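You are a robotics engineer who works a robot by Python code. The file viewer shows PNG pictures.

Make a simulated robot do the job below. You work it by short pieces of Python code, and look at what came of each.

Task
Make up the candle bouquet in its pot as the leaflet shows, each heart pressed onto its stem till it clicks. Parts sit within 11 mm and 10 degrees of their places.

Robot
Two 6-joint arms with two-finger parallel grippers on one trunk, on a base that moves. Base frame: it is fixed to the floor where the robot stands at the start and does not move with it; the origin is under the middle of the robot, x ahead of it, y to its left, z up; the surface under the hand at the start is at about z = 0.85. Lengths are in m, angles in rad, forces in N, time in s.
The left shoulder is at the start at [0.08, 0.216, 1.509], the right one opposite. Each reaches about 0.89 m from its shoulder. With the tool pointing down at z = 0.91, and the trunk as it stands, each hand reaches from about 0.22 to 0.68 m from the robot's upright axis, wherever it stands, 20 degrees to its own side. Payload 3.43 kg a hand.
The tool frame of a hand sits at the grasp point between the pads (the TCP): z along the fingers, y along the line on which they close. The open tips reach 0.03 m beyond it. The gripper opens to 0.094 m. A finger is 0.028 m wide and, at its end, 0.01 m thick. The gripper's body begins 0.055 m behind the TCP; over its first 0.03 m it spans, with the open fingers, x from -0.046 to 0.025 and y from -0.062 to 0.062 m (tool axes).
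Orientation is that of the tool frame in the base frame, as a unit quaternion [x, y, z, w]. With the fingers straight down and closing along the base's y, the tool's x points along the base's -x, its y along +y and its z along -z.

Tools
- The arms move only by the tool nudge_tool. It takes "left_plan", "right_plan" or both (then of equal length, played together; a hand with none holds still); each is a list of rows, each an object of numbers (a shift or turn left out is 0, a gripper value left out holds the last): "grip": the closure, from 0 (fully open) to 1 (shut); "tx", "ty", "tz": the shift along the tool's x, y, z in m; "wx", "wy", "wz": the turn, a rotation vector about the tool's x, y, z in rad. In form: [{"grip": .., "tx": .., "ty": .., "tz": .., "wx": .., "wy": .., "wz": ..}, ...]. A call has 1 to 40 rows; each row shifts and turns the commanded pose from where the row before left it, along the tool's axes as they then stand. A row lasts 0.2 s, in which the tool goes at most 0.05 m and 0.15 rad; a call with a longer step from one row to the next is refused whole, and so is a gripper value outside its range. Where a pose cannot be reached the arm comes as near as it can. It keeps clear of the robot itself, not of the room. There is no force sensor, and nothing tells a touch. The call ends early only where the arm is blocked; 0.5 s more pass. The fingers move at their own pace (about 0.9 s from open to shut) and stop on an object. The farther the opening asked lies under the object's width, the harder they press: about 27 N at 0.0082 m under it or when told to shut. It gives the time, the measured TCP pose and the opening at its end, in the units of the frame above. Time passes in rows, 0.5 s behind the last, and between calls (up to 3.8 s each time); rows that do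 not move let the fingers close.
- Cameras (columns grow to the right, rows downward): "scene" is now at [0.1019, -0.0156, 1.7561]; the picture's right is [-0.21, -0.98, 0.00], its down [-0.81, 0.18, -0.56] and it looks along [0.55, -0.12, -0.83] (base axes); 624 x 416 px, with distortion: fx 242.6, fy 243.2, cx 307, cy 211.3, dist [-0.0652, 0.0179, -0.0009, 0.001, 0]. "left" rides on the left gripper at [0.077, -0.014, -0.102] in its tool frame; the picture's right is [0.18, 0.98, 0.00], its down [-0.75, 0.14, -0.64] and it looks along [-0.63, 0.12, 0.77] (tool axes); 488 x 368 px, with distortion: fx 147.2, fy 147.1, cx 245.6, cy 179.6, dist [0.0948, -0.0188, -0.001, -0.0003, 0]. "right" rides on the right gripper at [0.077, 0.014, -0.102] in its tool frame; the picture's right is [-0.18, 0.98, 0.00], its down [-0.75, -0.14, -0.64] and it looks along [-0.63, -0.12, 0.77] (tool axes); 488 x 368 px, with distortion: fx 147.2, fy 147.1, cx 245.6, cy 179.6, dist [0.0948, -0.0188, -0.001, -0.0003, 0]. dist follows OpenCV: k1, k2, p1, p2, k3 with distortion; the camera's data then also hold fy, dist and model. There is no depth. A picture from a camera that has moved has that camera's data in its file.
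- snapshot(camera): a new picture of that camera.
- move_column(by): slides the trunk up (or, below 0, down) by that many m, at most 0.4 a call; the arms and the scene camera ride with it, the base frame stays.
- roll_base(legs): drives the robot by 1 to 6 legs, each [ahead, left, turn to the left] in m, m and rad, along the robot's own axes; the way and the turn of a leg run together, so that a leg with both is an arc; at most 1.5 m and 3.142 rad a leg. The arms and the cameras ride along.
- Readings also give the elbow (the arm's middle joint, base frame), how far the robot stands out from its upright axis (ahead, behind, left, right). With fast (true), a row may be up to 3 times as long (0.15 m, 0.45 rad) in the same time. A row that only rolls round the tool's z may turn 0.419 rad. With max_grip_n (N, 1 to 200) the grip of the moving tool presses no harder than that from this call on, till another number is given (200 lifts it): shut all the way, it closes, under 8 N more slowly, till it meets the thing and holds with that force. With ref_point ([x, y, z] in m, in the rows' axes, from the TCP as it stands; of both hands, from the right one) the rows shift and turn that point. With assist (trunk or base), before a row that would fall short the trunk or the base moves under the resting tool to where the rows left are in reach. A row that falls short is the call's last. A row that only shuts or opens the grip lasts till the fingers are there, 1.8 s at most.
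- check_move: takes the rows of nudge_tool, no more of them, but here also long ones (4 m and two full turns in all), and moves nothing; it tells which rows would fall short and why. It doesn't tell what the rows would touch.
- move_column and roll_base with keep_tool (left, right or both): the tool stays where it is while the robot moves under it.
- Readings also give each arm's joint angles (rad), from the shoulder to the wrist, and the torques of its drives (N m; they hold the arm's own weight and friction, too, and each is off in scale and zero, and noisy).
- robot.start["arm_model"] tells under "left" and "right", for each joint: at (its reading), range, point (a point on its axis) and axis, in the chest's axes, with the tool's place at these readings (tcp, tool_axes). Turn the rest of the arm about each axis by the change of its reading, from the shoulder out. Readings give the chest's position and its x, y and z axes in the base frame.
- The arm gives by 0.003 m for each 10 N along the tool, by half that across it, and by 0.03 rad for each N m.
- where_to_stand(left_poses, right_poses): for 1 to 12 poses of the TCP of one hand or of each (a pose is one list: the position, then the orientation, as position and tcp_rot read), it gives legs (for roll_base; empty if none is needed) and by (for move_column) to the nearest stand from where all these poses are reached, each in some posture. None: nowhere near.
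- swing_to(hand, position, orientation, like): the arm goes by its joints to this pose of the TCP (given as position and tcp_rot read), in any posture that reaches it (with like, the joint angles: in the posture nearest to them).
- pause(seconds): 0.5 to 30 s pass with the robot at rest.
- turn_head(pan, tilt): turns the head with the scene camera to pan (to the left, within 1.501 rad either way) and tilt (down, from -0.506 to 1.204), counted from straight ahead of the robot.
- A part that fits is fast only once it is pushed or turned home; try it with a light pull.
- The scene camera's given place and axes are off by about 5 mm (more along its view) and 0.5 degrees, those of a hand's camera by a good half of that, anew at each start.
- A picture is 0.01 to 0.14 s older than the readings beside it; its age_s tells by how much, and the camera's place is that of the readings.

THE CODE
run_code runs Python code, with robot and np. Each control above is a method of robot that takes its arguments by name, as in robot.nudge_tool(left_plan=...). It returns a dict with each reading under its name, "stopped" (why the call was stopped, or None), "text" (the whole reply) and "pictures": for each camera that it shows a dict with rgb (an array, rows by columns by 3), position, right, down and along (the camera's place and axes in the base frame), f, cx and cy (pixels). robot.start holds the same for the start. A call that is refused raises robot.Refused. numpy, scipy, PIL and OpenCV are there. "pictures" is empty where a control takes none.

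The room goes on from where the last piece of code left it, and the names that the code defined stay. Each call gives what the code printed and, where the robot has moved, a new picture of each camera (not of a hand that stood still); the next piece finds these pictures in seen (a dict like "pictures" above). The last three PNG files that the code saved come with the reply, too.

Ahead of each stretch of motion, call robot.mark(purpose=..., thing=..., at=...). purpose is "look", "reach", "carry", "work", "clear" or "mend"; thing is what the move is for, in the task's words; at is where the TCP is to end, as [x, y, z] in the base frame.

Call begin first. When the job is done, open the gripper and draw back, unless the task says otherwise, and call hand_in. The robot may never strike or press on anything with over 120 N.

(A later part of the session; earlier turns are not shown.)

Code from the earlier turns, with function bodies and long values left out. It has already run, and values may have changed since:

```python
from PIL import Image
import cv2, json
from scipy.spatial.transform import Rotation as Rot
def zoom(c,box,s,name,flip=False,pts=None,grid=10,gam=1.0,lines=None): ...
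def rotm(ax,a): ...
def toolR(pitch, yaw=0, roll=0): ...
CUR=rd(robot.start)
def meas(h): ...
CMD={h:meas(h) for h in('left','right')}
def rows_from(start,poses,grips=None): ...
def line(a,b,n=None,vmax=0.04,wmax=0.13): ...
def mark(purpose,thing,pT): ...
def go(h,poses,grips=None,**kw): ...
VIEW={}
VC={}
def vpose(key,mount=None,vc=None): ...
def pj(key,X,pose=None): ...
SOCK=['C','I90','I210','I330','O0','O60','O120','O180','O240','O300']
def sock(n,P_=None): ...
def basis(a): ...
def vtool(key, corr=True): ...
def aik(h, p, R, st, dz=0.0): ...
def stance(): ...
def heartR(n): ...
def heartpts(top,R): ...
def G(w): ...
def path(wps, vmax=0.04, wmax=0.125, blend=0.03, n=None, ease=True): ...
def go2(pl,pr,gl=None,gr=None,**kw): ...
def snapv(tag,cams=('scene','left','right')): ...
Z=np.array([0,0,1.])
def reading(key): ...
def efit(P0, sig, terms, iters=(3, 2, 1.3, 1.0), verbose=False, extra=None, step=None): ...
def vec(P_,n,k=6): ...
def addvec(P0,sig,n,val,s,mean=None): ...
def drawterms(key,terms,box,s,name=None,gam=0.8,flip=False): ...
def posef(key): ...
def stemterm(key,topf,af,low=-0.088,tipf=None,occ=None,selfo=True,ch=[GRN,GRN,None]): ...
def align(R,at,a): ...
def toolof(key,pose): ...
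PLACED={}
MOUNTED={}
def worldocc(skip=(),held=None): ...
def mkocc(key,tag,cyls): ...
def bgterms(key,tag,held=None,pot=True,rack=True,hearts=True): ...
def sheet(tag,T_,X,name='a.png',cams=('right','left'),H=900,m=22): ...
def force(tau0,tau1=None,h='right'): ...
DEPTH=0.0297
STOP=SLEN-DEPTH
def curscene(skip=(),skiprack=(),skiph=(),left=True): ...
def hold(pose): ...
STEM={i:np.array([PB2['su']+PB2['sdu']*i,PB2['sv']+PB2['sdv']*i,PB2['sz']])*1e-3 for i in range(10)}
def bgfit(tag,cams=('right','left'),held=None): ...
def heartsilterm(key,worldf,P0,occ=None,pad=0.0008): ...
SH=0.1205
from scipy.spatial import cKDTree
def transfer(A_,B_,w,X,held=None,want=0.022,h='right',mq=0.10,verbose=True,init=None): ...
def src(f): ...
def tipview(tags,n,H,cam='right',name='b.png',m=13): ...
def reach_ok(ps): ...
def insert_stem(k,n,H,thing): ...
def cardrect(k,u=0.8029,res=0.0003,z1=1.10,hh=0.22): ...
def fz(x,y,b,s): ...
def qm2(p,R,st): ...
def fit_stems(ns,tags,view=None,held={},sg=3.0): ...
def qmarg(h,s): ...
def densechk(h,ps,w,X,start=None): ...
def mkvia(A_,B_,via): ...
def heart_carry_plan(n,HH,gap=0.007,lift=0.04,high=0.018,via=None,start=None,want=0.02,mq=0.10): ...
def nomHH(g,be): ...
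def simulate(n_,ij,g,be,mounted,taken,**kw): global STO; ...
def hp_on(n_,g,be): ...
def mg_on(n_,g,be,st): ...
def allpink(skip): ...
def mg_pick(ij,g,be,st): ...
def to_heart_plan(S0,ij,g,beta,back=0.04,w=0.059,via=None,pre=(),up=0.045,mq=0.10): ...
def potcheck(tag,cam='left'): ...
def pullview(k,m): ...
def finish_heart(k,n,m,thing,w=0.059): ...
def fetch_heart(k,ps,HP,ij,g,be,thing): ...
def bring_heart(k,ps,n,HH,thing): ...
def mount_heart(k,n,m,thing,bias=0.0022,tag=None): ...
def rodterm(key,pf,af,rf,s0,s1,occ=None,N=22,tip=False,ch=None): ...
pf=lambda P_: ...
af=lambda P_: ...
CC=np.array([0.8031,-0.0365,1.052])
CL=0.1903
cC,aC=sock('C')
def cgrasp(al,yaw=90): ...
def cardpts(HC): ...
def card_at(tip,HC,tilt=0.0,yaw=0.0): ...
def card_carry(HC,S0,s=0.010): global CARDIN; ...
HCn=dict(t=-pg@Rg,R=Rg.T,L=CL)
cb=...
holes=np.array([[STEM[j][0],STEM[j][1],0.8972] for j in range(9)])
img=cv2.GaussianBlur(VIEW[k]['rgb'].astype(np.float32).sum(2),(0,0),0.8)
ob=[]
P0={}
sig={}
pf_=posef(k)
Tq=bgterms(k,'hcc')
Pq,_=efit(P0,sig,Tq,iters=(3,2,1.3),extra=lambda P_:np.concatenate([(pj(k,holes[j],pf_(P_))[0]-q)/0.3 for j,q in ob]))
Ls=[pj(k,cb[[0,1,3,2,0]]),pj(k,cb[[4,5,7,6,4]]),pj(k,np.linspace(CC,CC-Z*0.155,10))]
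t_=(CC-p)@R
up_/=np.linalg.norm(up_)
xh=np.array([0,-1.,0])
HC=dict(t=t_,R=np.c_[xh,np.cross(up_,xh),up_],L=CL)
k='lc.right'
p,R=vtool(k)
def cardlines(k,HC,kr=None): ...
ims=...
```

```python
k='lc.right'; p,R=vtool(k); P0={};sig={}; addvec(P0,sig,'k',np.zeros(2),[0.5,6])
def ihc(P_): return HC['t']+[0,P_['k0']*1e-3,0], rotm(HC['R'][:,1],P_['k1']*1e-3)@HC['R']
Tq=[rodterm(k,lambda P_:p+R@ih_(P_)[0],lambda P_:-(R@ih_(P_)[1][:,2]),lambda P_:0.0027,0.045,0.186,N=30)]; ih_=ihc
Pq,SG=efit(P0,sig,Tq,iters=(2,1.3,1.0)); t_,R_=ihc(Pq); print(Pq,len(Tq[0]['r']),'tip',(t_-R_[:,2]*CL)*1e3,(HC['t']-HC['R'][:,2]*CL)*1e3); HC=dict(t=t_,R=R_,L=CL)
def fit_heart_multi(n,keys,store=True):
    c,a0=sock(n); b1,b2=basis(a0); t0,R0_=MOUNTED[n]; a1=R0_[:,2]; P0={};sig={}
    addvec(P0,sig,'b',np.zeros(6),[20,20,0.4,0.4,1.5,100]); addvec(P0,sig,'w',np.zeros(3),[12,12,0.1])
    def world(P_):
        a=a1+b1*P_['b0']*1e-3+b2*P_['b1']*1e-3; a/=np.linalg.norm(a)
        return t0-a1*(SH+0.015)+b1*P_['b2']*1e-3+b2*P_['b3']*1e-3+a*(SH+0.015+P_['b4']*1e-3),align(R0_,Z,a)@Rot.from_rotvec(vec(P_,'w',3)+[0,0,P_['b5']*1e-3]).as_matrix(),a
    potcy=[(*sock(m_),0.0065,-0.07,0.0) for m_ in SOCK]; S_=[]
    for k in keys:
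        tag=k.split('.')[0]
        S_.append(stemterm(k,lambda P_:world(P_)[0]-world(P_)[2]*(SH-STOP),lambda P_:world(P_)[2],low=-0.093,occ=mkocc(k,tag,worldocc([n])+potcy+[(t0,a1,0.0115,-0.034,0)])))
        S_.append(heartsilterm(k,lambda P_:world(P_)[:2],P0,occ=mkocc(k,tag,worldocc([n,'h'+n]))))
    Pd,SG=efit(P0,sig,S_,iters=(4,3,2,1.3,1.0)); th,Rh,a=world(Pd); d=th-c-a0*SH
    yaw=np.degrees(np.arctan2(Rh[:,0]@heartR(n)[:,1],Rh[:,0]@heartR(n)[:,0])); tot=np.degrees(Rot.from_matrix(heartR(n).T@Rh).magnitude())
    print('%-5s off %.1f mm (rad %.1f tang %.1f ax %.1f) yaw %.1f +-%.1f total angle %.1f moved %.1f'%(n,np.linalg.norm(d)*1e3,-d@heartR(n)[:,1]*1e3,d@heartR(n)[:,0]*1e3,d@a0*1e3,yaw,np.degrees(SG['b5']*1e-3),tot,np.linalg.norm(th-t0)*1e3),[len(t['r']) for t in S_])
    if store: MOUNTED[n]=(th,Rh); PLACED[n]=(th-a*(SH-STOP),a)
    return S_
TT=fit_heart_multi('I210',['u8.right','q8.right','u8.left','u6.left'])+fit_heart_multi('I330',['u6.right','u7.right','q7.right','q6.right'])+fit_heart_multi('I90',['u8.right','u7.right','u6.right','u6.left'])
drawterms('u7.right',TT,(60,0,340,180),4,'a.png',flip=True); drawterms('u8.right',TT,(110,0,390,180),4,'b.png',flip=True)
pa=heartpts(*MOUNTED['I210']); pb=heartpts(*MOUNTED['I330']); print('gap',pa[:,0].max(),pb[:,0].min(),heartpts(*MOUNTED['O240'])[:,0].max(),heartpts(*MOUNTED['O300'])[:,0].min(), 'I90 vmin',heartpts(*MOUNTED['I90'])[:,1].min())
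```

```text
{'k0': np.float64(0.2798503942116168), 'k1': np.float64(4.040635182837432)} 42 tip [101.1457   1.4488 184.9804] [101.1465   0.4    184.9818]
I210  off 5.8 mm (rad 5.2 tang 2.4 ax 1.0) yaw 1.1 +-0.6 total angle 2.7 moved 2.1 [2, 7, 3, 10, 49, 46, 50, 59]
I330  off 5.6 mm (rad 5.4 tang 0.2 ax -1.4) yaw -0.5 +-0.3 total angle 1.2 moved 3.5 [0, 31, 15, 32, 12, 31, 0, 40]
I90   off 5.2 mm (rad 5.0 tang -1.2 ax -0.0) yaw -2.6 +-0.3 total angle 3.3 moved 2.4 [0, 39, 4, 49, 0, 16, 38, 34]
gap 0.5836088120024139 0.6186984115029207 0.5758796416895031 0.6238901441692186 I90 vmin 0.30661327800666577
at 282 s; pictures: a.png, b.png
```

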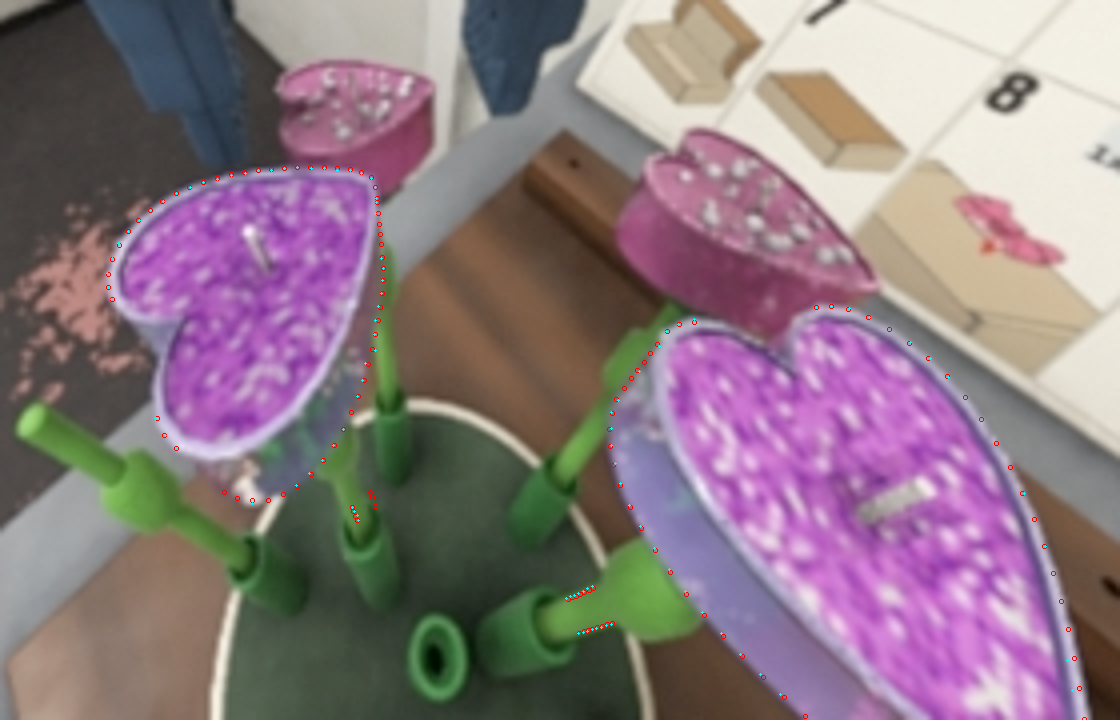

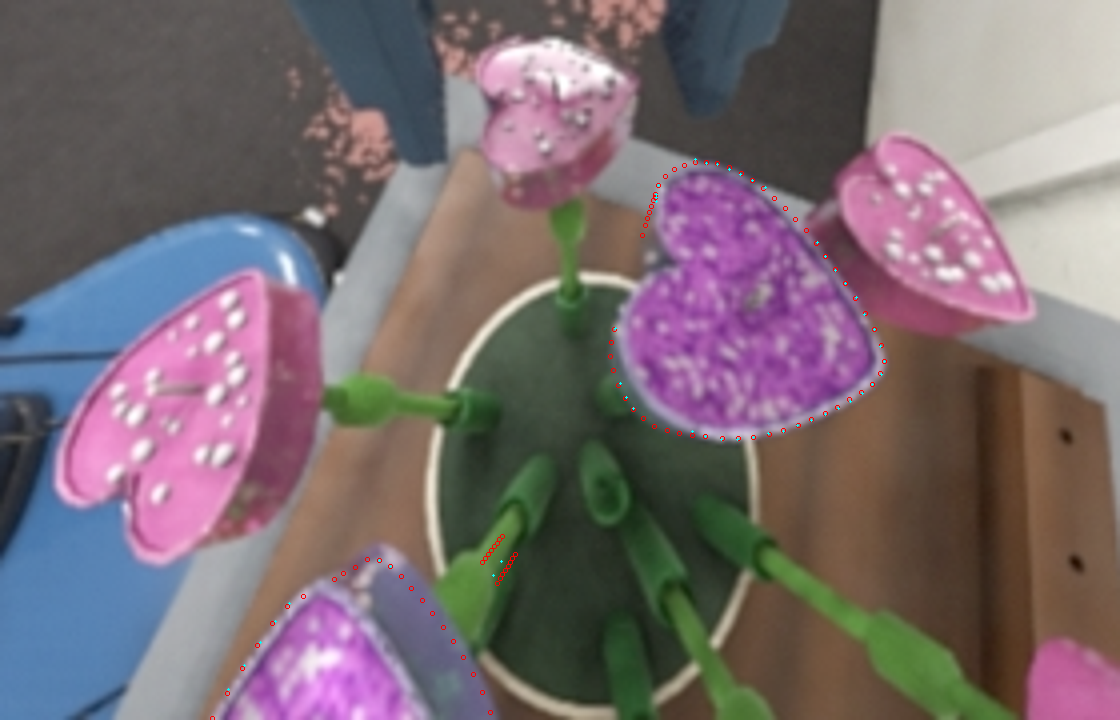

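```python
CMD['right']=vtool('lc.right'); S0=CMD['right']; X=curscene(); hp=cardpts(HC); s=0.009
E=[card_at([u_,v,z],HC,t_) for u_,v,z,t_ in((0.603,0.125,1.018,21),(0.6003,0.165,1.018,18),(0.6003,0.22,1.018,11),(0.6003,0.26,1.017,4),(0.598,cC[1]-0.005,1.016,0.7))]
A_=(S0[0]+[0,0,0.004],S0[1])
ps=path([S0]+transfer(A_,E[0],0.009,X,held=hp,want=0.03)+[E[1]],blend=0.014,vmax=0.035,wmax=0.12,ease=True)
ps+=path(E[1:],vmax=0.02,wmax=0.055,blend=0.008,ease=False)+[card_at(cC+[du,dv,z],HC) for du,dv,z in((0.0005,-0.0015,s+0.002),(0,-0.0003,s+0.0005),(0,0,s))]
e=densechk('right',ps,0.009,X,S0); pp=[S0]+ps
dense=[q for a_,b_ in zip(pp[:-1],pp[1:]) for q in line(a_,b_,n=4)]; kd=cKDTree(X)
sc=np.array([kd.query(p+hp@R.T)[0].min()-0.003 for p,R in dense]).reshape(-1,4).min(1); print('  card',np.round(sc*1e3).astype(int))
print('  tip',np.array([p+R@hp[-1] for p,R in ps]).round(3).tolist()); print(reach_ok(ps+[card_at(cC-Z*0.033,HC)]))
```

```text
transfer cost 0.15 worst 0.00 ends [0.149 0.1  ] [0.08  0.082]
right 22 rows; clr [100 100 100 100 100 100 100 100 100 100 117 109 104  94  84  76  71  69  69  67  66  65] 
  marg [0.13 0.11 0.09 0.08 0.08 0.08 0.08 0.08 0.09 0.11 0.12 0.13 0.13 0.13 0.12 0.12 0.11 0.11 0.11 0.11 0.12 0.12]
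  card [221 196 173 155 135 112  93  78  56  46  35  25  21  21  22  22  15  13  12   9   8   8]
  tip [[0.791, -0.026, 0.925], [0.766, 0.0, 0.937], [0.741, 0.025, 0.949], [0.715, 0.048, 0.962], [0.689, 0.07, 0.976], [0.661, 0.09, 0.99], [0.632, 0.109, 1.004], [0.604, 0.127, 1.017], [0.601, 0.153, 1.018], [0.6, 0.165, 1.018], [0.6, 0.179, 1.018], [0.6, 0.192, 1.018], [0.6, 0.205, 1.018], [0.6, 0.219, 1.018], [0.6, 0.231, 1.017], [0.6, 0.243, 1.017], [0.6, 0.255, 1.017], [0.599, 0.266, 1.017], [0.598, 0.278, 1.016], [0.597, 0.282, 1.013], [0.597, 0.283, 1.011], [0.597, 0.283, 1.011]]
every row is in reach
True
at 282 s; pictures: scene
```

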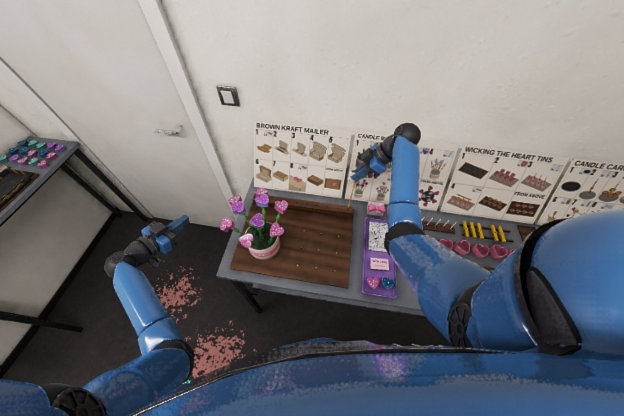

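```python
go('right',ps); snapv('ic')
def measure_card(tag,HC,tip=True,s1=None,sk=(1.5,0.3,1.0),sw=(3,12),cams=('right','left')):
    kr=tag+'.right'; keys=[tag+'.'+c for c in cams]; P0={};sig={}
    for k in keys: addvec(P0,sig,k,np.zeros(6),[1.3,1.3,1.3,2.5,2.5,2.5],np.zeros(6))
    p,R=vtool(kr,corr=False); held=[(p+R@HC['t'],R@HC['R'][:,2],0.005,-HC['L']-0.003,0)]; T_=[]
    for k in keys:
        T_+=bgterms(k,tag,held)
    for n_ in MOUNTED:   # the hearts, as measured, steady the hand camera's pose
        t=heartsilterm(kr,lambda P_,n_=n_:MOUNTED[n_],P0,occ=mkocc(kr,tag,worldocc([n_,'h'+n_],held))); t['w']=t['w']*0.3; T_.append(t)
    P0,_=efit(P0,sig,T_,iters=(3.5,2,1.3))
    for k in keys: VC[k]=vec(P0,k)
    addvec(P0,sig,'k',np.zeros(3),list(sk)); addvec(P0,sig,'w',np.zeros(2),list(sw)); pr_=posef(kr)
    def inhand(P_): return HC['t']+HC['R']@np.array([P_['k1'],P_['k0'],P_['k2']])*1e-3,HC['R']@Rot.from_rotvec([P_['w1']*1e-3,P_['w0']*1e-3,0]).as_matrix()
    def world(P_):
        p,R=toolof(kr,pr_(P_)); t,Rc=inhand(P_); return p+R@t,R@Rc
    potcy=[(*sock(m_),0.0065,-0.07,0.0) for m_ in SOCK]; S_=[]
    for k in keys:
        t=rodterm(k,lambda P_:world(P_)[0],lambda P_:-world(P_)[1][:,2],lambda P_:0.0027,0.03,s1 or HC['L']-0.002,occ=mkocc(k,tag,worldocc()+potcy),N=50); t['w']=1.2; S_.append(t)
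        if tip:
            def cont(P_,eye):
                c_,Rw=world(P_); a=Rw[:,2]; tp=c_-a*HC['L']; side=np.cross(a,eye-tp); side/=np.linalg.norm(side); fw=np.cross(side,a); th=np.linspace(-0.5,0.5,5)[:,None]
                sg_=1 if (eye-tp)@a>0 else -1
                return tp+0.0025*(sg_*fw*np.cos(th)+side*np.sin(th)),side*np.cos(th)-sg_*fw*np.sin(th)
            S_.append(dict(key=k,pose=posef(k),cont=cont,ch=None,min=6,w=1.2))
    Pd,SG=efit(P0,sig,T_+S_,iters=(3,2,1.3,1.0))
    for k in keys: VC[k]=vec(Pd,k)
    t,Rc=inhand(Pd); c_,Rw=world(Pd); d=c_-Rw[:,2]*HC['L']-cC
    print(tag,'tip-mouth',d*1e3,'tilt',np.degrees(Rw[:2,2]),'yaw %.1f'%np.degrees(np.arctan2(Rw[1,0],Rw[0,0])),'dk',vec(Pd,'k',3)*1e3,'dw',np.degrees(vec(Pd,'w',2)),[len(t_['r']) for t_ in S_],[VC[k]*1e3 for k in keys])
    return dict(t=t,R=Rc,L=HC['L']),T_+S_,d
def cview(tag,T_,HC):
    sheet(tag,T_,np.array([cC-Z*0.03,cC+Z*0.10,sock('I210')[0],sock('I330')[0]]),H=750,m=20)
    Hs=dict(t=HC['t'],a=HC['R'][:,2],L=HC['L']); tipview([tag],'C',Hs); tipview([tag],'C',Hs,'left','c.png')
H,T_,dC=measure_card('ic',HC); cview('ic',T_,H)
```

```text
right meas [0.5996 0.2772 1.2206] err mm [ 2.5345  2.1992 -0.7935] rot err deg [-0.0991  0.0118 -0.0547] w 0.0091 q [-0.368, 0.527, 0.0, 1.772, 0.4, -1.883, -0.613] chest z 1.5084
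ic tip-mouth [ 1.3558  4.2485 10.5505] tilt [-0.0911 -0.0036] yaw -0.1 dk [0.5056 0.1437 1.1483] dw [-0.0871  0.082 ] [86, 5, 31, 5] [array([-0.409 ,  0.1039,  1.1005,  0.2672,  1.3036,  0.9909]), array([ 0.4133,  0.1199,  0.3484, -1.7901,  0.8552,  0.2026])]
at 287 s; pictures: scene, right, a.png, b.png, c.png
```

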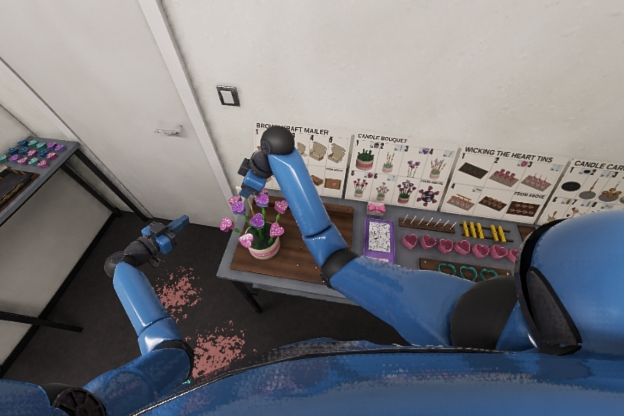

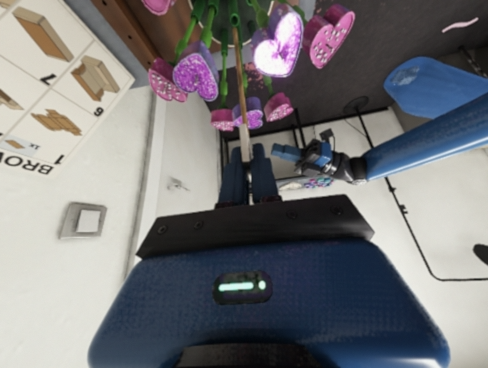

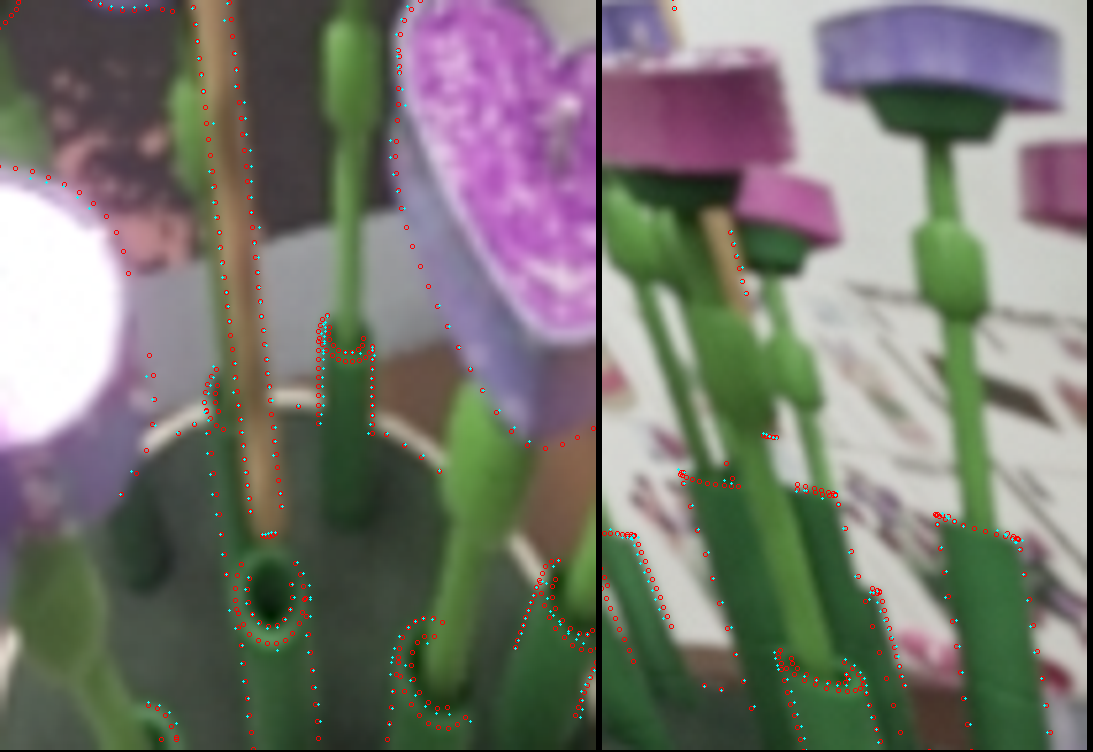

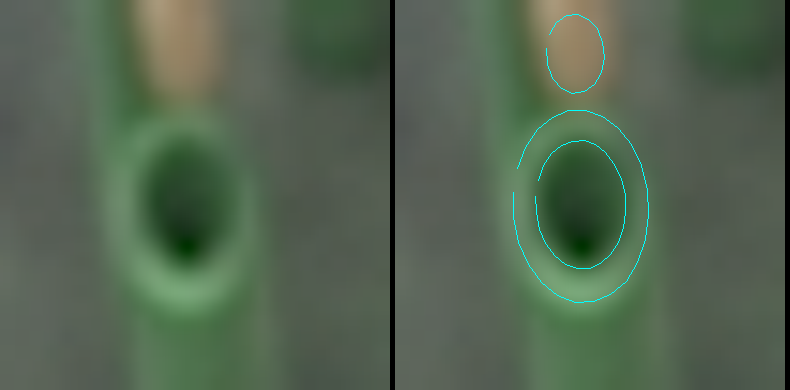

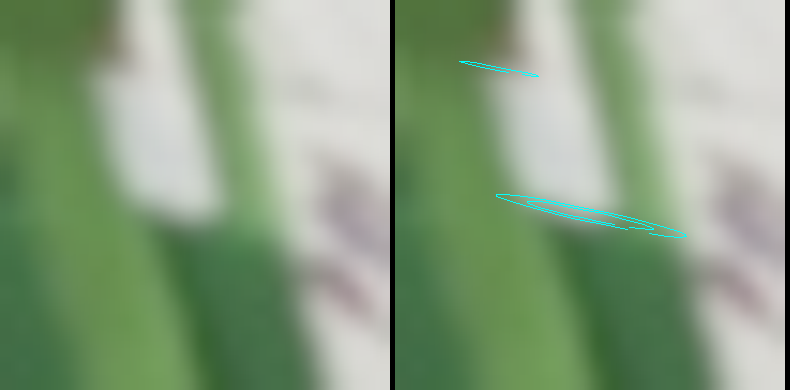

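```python
def card_shift(s,H,R): return cC+Z*s-R@(H['t']-H['R'][:,2]*H['L']),R
CMD['right']=vtool('ic.right'); Rk=CMD['right'][1]
go('right',[card_shift(s,H,Rk) for s in(0.0065,0.004,0.003)]); snapv('kc',('right','left'))
H,T_,dC=measure_card('kc',H,sk=(0.7,0.3,0.7),sw=(2,5)); cview('kc',T_,H)
```

```text
right meas [0.598  0.2716 1.2136] err mm [ 1.3288 -2.9442 -0.6568] rot err deg [ 0.0889 -0.018  -0.0215] w 0.0091 q [-0.361, 0.503, 0.0, 1.785, 0.401, -1.876, -0.621] chest z 1.5084
kc tip-mouth [-0.6582 -0.7092  1.0186] tilt [-0.0251 -0.1482] yaw -0.1 dk [ 0.249  -0.0581 -0.9709] dw [0.0003 0.0165] [80, 5, 45, 5] [array([ 1.0893, -0.0751,  1.1088, -0.3628,  0.7793,  2.792 ]), array([ 0.979 ,  0.5436,  0.0754, -0.905 ,  1.2833, -1.1615])]
at 288 s; pictures: scene, right, a.png, b.png, c.png
```

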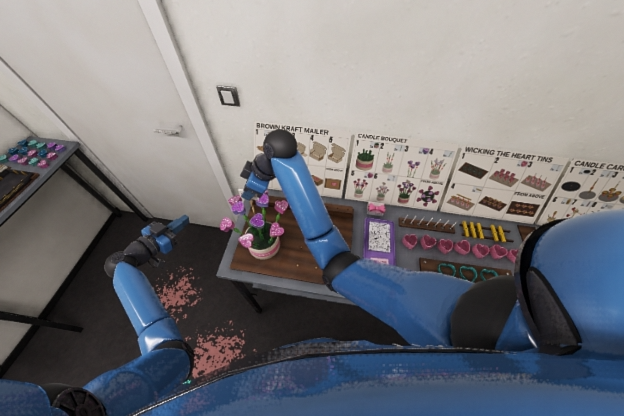

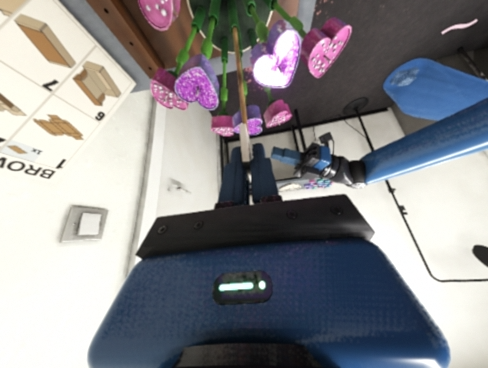

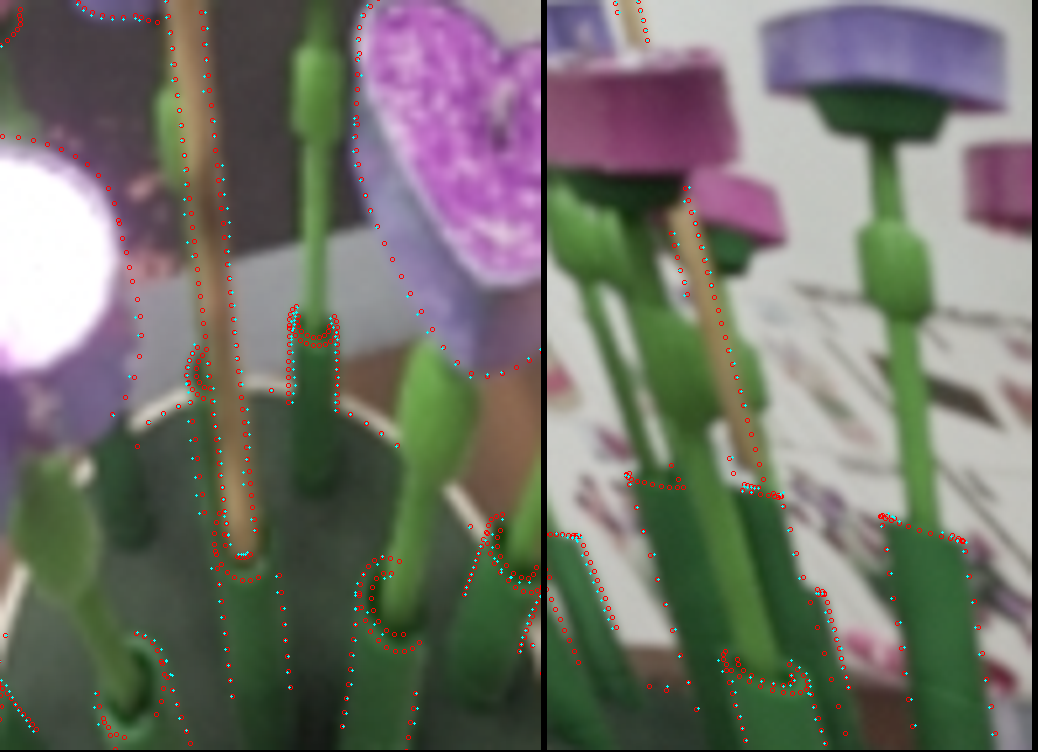

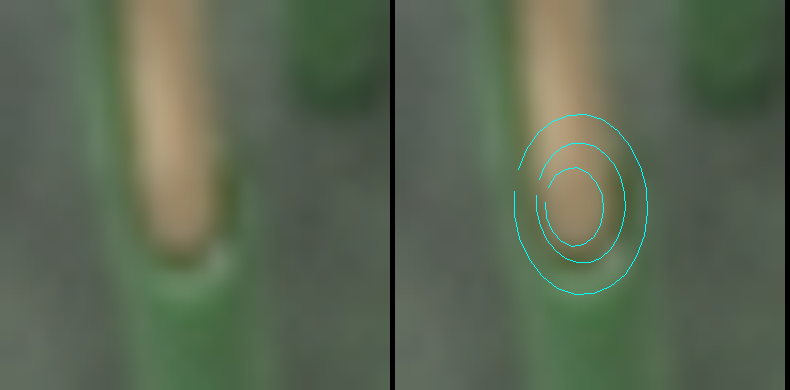

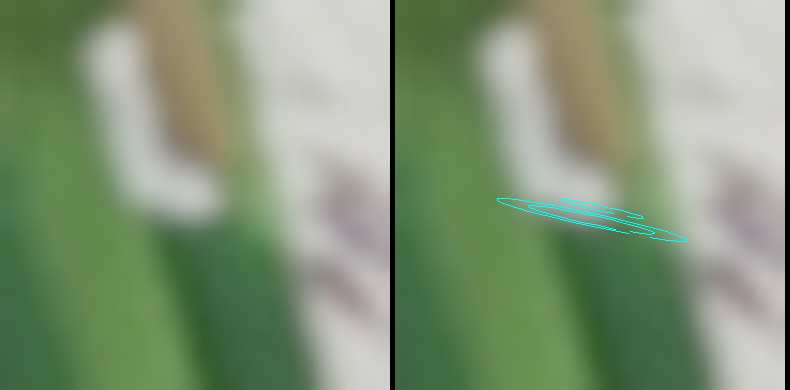

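```python
H0=dict(H); H0['t']=H['t']+H['R'][:,2]*0.0014
H,T_,dC=measure_card('kc',H0,sk=(0.7,0.3,0.15),sw=(2,5),tip=False,s1=CL-0.006); cview('kc',T_,H)
_=measure_card('ic',H,sk=(0.05,0.05,0.05),sw=(0.2,0.2),tip=False,s1=CL-0.006)
```

```text
kc tip-mouth [-0.5785 -1.8791  3.3805] tilt [-0.0417  0.075 ] yaw -0.1 dk [-0.2027 -0.0367  0.    ] dw [-0.0206 -0.1943] [77, 47] [array([0.9886, 0.852 , 0.6008, 0.209 , 1.4131, 2.5484]), array([ 0.5468,  0.0936,  0.3889, -1.6312,  0.3833, -0.0156])]
ic tip-mouth [ 1.4276  3.8749 10.6089] tilt [-0.1203  0.1679] yaw -0.1 dk [-0.0024  0.0106  0.    ] dw [-0.0007 -0.0004] [86, 33] [array([-0.4844, -0.2063,  1.3723,  0.1397,  1.382 ,  0.8276]), array([ 0.4174,  0.1342,  0.3568, -1.5747,  0.9536, -0.0364])]
at 288 s; pictures: a.png, b.png, c.png
```

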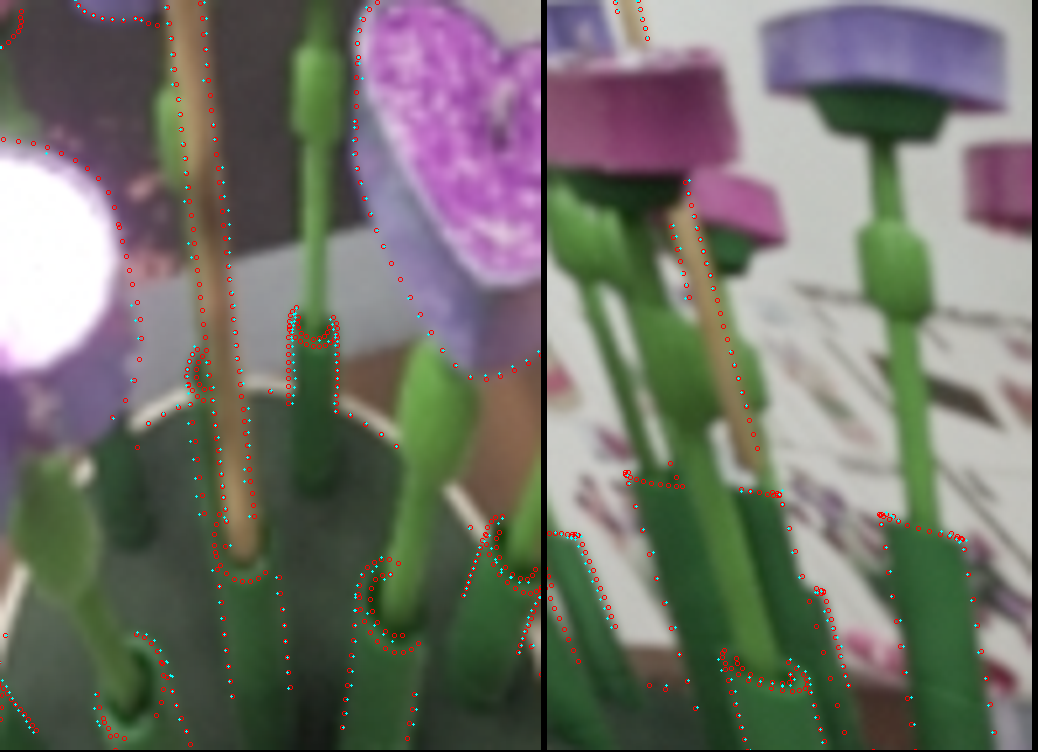

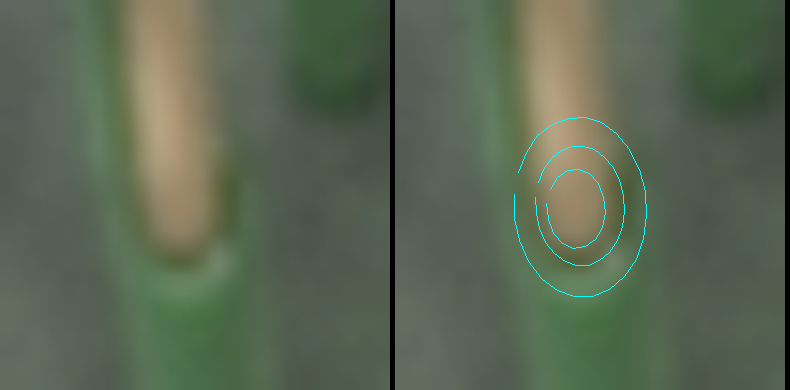

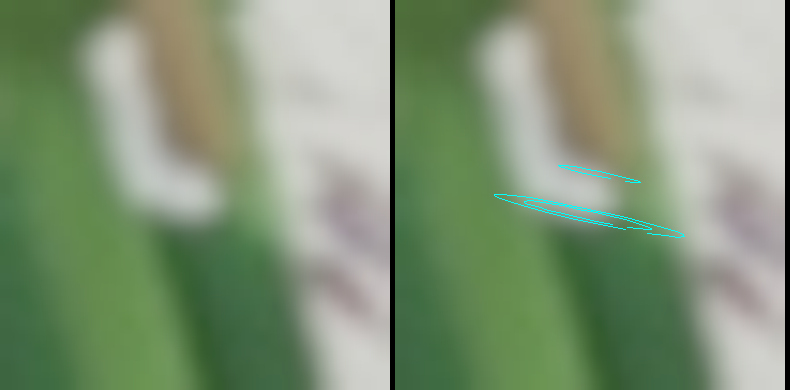

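```python
CMD['right']=vtool('kc.right'); Rk=CMD['right'][1]; tau0=np.array(CUR['right_joint torques']); Hk=H
mark('work','card pick',card_shift(-DEPTH,H,Rk)[0])
go('right',[card_shift(s,Hk,Rk) for s in(0.0025,0.001,-0.002,-0.0055)]); print('F',force(tau0)); snapv('ec',('right','left'))
H1,T_,dC=measure_card('ec',H,sk=(0.7,0.3,0.15),sw=(2,5),tip=False,s1=CL-0.012); cview('ec',T_,H1)
```

```text
right meas [0.5974 0.2738 1.2044] err mm [ 0.4303 -0.8735 -0.9122] rot err deg [-0.1381 -0.2315 -0.2684] w 0.0091 q [-0.367, 0.492, 0.0, 1.772, 0.396, -1.848, -0.63] chest z 1.5084
F [-0.1327  1.2264 -0.4971]
ec tip-mouth [-0.0707 -0.2304 -5.9632] tilt [-0.1389  0.2141] yaw -0.1 dk [-0.3057  0.0575  0.    ] dw [-0.0544 -0.0994] [75, 47] [array([ 0.6083,  0.3471,  0.7866, -0.3369,  1.292 ,  2.4048]), array([ 0.5294,  0.1267,  0.3258, -1.2996,  1.3746, -0.252 ])]
at 289 s; pictures: scene, right, a.png, b.png, c.png
```

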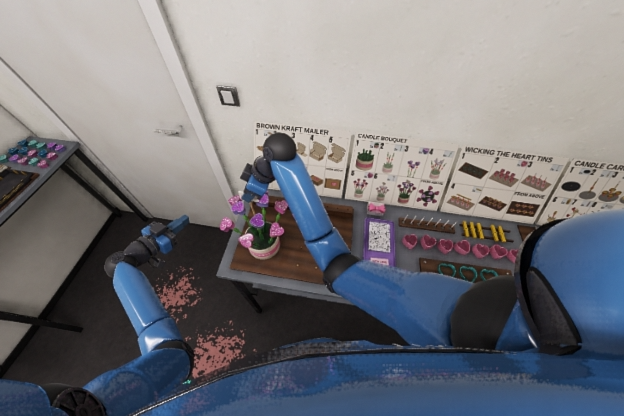

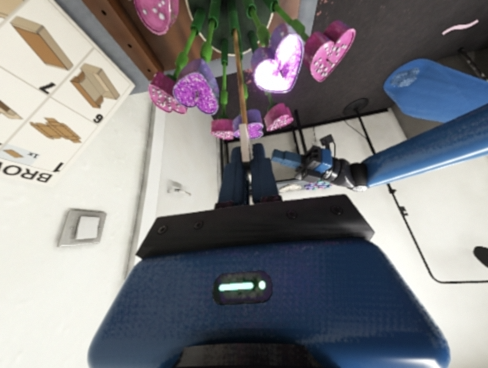

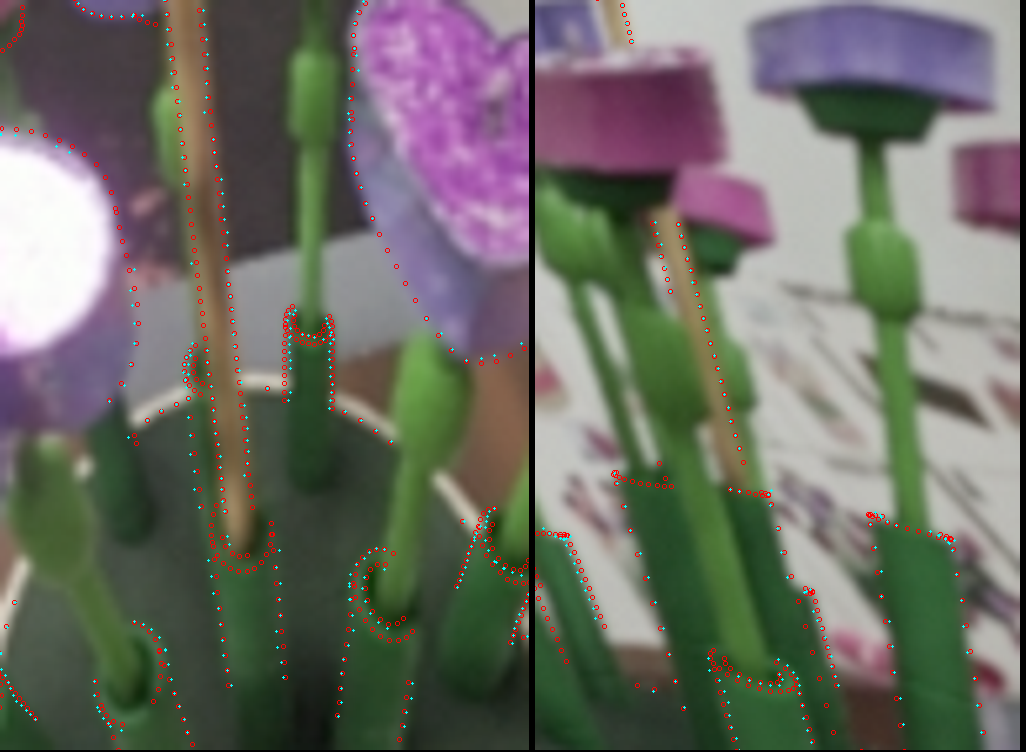

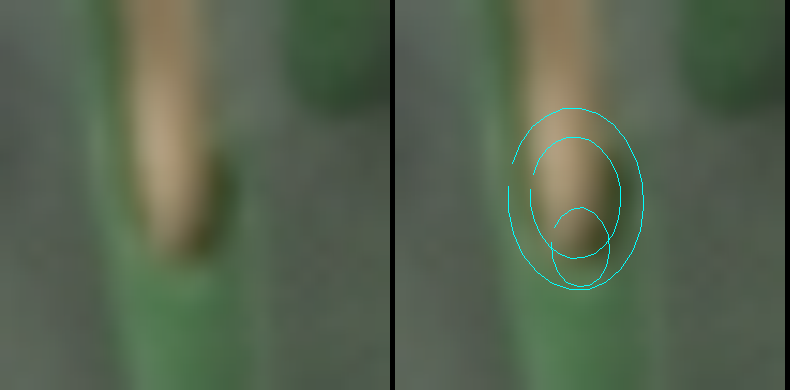

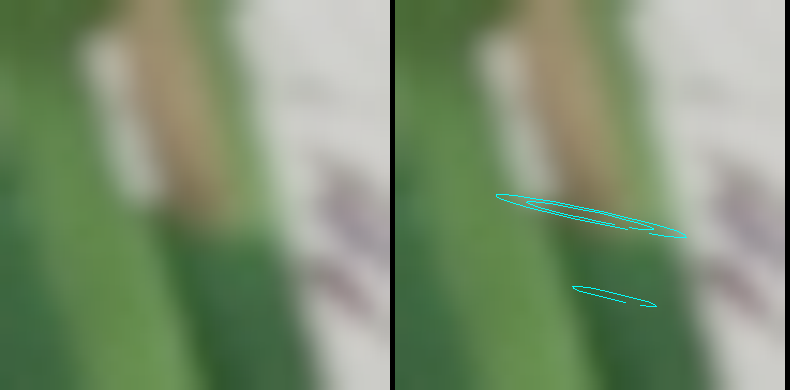

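```python
go('right',[card_shift(s,Hk,Rk) for s in(-0.011,-0.019,-0.026,-0.030,-0.033)]); print('F',force(tau0)); snapv('tc',('right','left'))
H2,T_,dC=measure_card('tc',H1,sk=(0.7,0.3,0.15),sw=(2,5),tip=False,s1=CL-0.036)
ims=[np.array(zoom(VIEW[k_]['rgb'],(215,15,285,200),4,'a.png',flip=True,gam=0.8,grid=10)) for k_ in('ec.right','tc.right')]
Image.fromarray(np.hstack(ims)).save('a.png'); zoom(VIEW['tc.left']['rgb'],(0,0,260,300),3,'b.png',flip=True,gam=0.8,grid=0)
```

```text
right meas [0.5985 0.2737 1.1817] err mm [ 1.5902 -0.9947  3.8878] rot err deg [ 0.2097 -0.3586 -0.1387] w 0.0091 q [-0.365, 0.459, 0.0, 1.738, 0.391, -1.787, -0.658] chest z 1.5077
F [-1.142  -0.7642 -7.7373]
tc tip-mouth [  0.6401  -0.2942 -29.6696] tilt [-0.2281 -0.0134] yaw -0.1 dk [-0.1866  0.141  -0.    ] dw [ 0.0232 -0.0437] [81, 37] [array([-0.1593, -0.5628,  2.0544, -0.7794,  1.0389,  2.8484]), array([ 1.2163,  0.4078, -0.1603, -1.2988,  0.805 , -0.0363])]
at 290 s; pictures: scene, right, a.png, b.png
```

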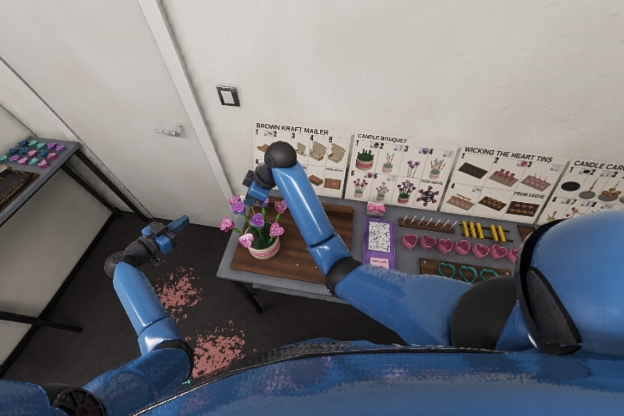

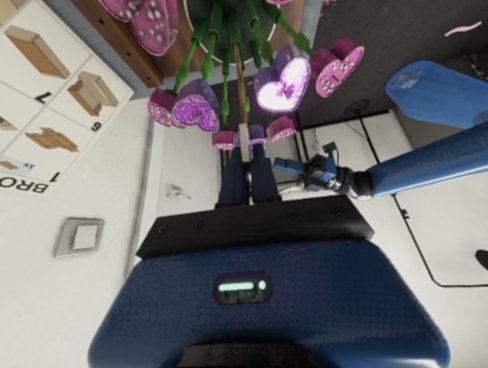

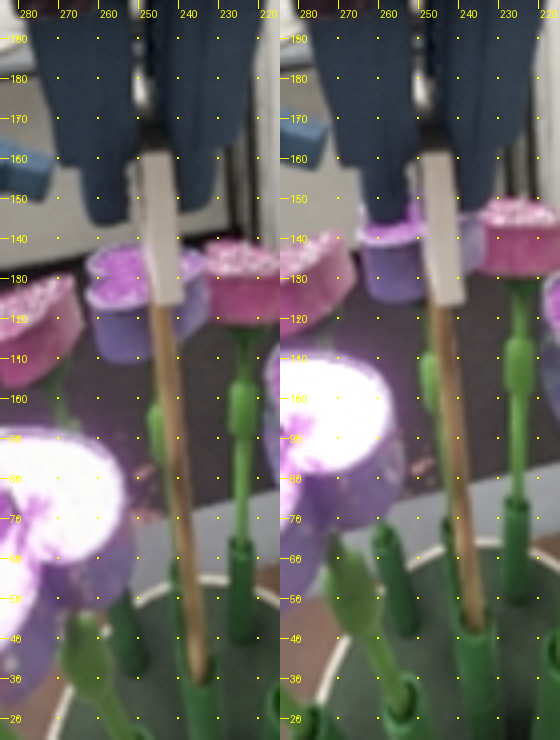

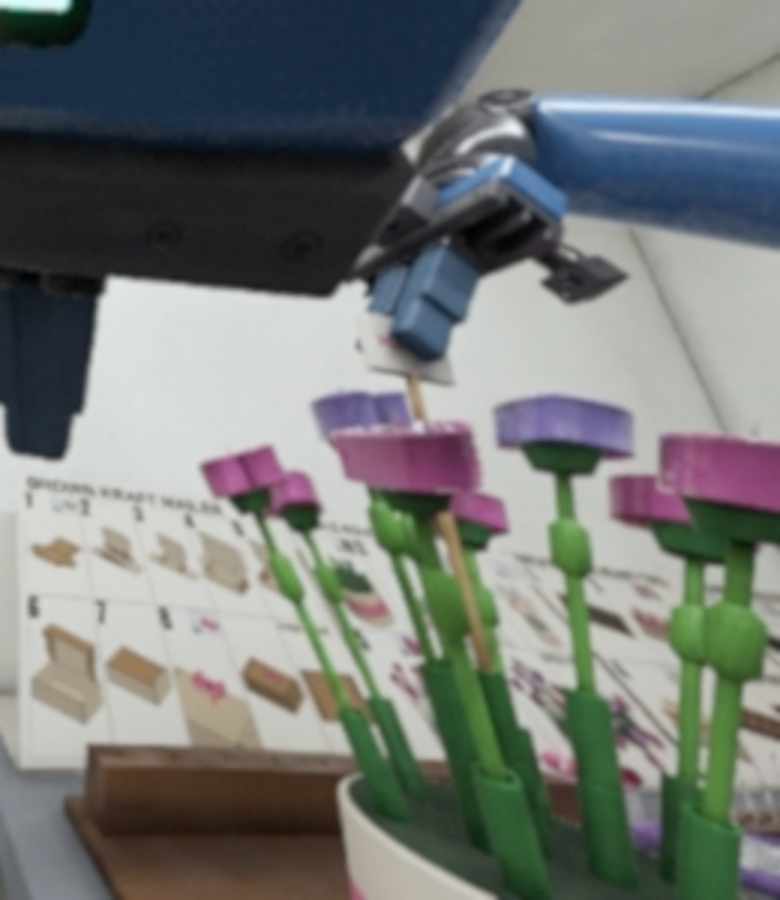

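```python
P0_=card_shift(-0.0305,Hk,Rk); X=curscene(); hpw=vtool('tc.right')[0]+cardpts(H2)@vtool('tc.right')[1].T; Xc=np.r_[X,hpw]
END=(np.array([0.585,0.10,1.15]),toolR(52,80))
pr=[(P0_[0]+np.array(o),Rk) for o in([0,-0.004,0.003],[0,-0.015,0.008],[0,-0.033,0.011])]
pr+=path([pr[-1],(P0_[0]+[0,-0.065,0.010],toolR(36,90)),END],blend=0.015,vmax=0.03)
e=densechk('right',pr,0.045,Xc,P0_)
CMD['left']=meas('left'); pl0,Rl=CMD['left']; LEND=(pl0+np.array([-0.045,0.04,0.01]),Rl); pl=line(CMD['left'],LEND,n=len(pr)); 
print([round(float(qmarg('left',aik('left',*p_,stance()))),2) for p_ in pl]); print(Rl.round(2)); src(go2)
print(robot.check_move(right_plan=rows_from(CMD['right'],[P0_]+pr),left_plan=rows_from(CMD['left'],[CMD['left']]+pl))['text'][:200])
zoom(VIEW['g9.right']['rgb'],(250,20,488,230),4,'a.png',flip=True,gam=0.8,grid=0,lines=[pj('g9.right',np.array([p_[0] for p_ in pl]))])
```

```text
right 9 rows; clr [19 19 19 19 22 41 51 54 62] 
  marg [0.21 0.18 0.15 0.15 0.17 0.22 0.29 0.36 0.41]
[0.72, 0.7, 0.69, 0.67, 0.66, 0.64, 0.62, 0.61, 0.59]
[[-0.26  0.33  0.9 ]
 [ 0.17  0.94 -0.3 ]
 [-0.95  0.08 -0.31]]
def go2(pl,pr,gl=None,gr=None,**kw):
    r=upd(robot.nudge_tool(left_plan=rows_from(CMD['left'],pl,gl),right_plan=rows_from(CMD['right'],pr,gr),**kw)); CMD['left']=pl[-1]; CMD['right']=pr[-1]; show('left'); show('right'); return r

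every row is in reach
at 290 s; pictures: scene, a.png
```

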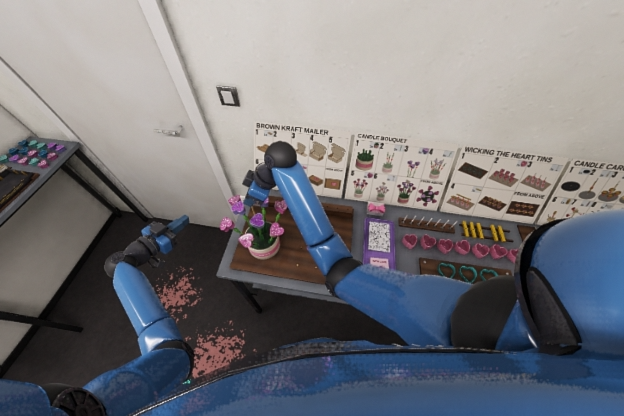

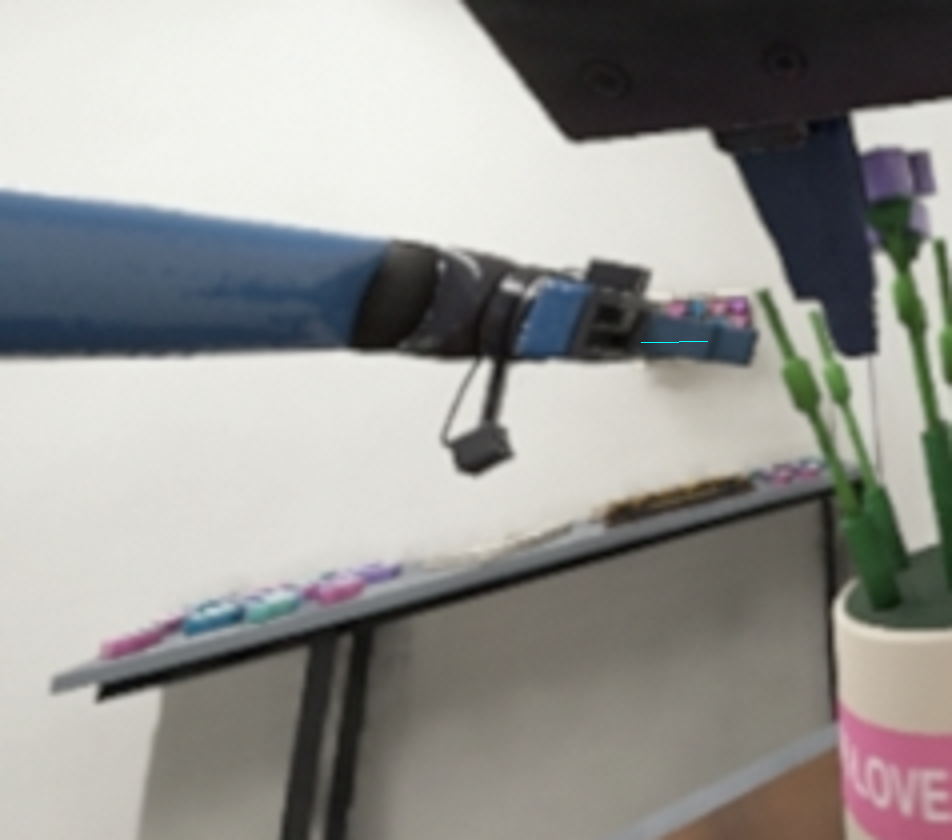

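```python
mark('clear','card pick',END[0])
L0=CMD['left']; gr=[None,G(0.045)]+[None]*len(pr); gr[7]=0.0; gl=[None,None,0.0]+[None]*(len(pl)-1)
go2([hold(L0),hold(L0)]+pl,[P0_,hold(P0_)]+pr,gl,gr)
snapv('fin'); bgfit('fin')
zoom(VIEW['fin.right']['rgb'],(140,0,350,215),4.5,'a.png',flip=True,gam=0.8,grid=0)
zoom(VIEW['fin.left']['rgb'],(20,0,240,260),4,'b.png',flip=True,gam=0.8,grid=0)
zoom(VIEW['fin.scene']['rgb'],(215,165,305,270),9,'c.png',gam=0.8,grid=0)
```

```text
left meas [0.4843 0.5612 1.0841] err mm [ 1.2734  0.2958 -1.2   ] rot err deg [-0.0943  0.0909 -0.0859] w 0.0942 q [0.677, 0.208, 0.0, 1.435, 1.241, -1.41, -1.522] chest z 1.507
right meas [0.5866 0.0989 1.1499] err mm [ 1.5774 -1.1392 -0.1   ] rot err deg [-0.1285 -0.2144 -0.1016] w 0.094 q [0.091, -0.024, 0.0, 2.129, 0.778, -1.578, -0.878] chest z 1.507
fin.right [ 0.4078  0.6142  1.2521 -1.231   1.694   2.4668]
fin.left [ 0.9019  1.7872 -0.3514 -3.2572 -0.2558 -1.8922]
at 294 s; pictures: scene, right, left, a.png, b.png, c.png
```

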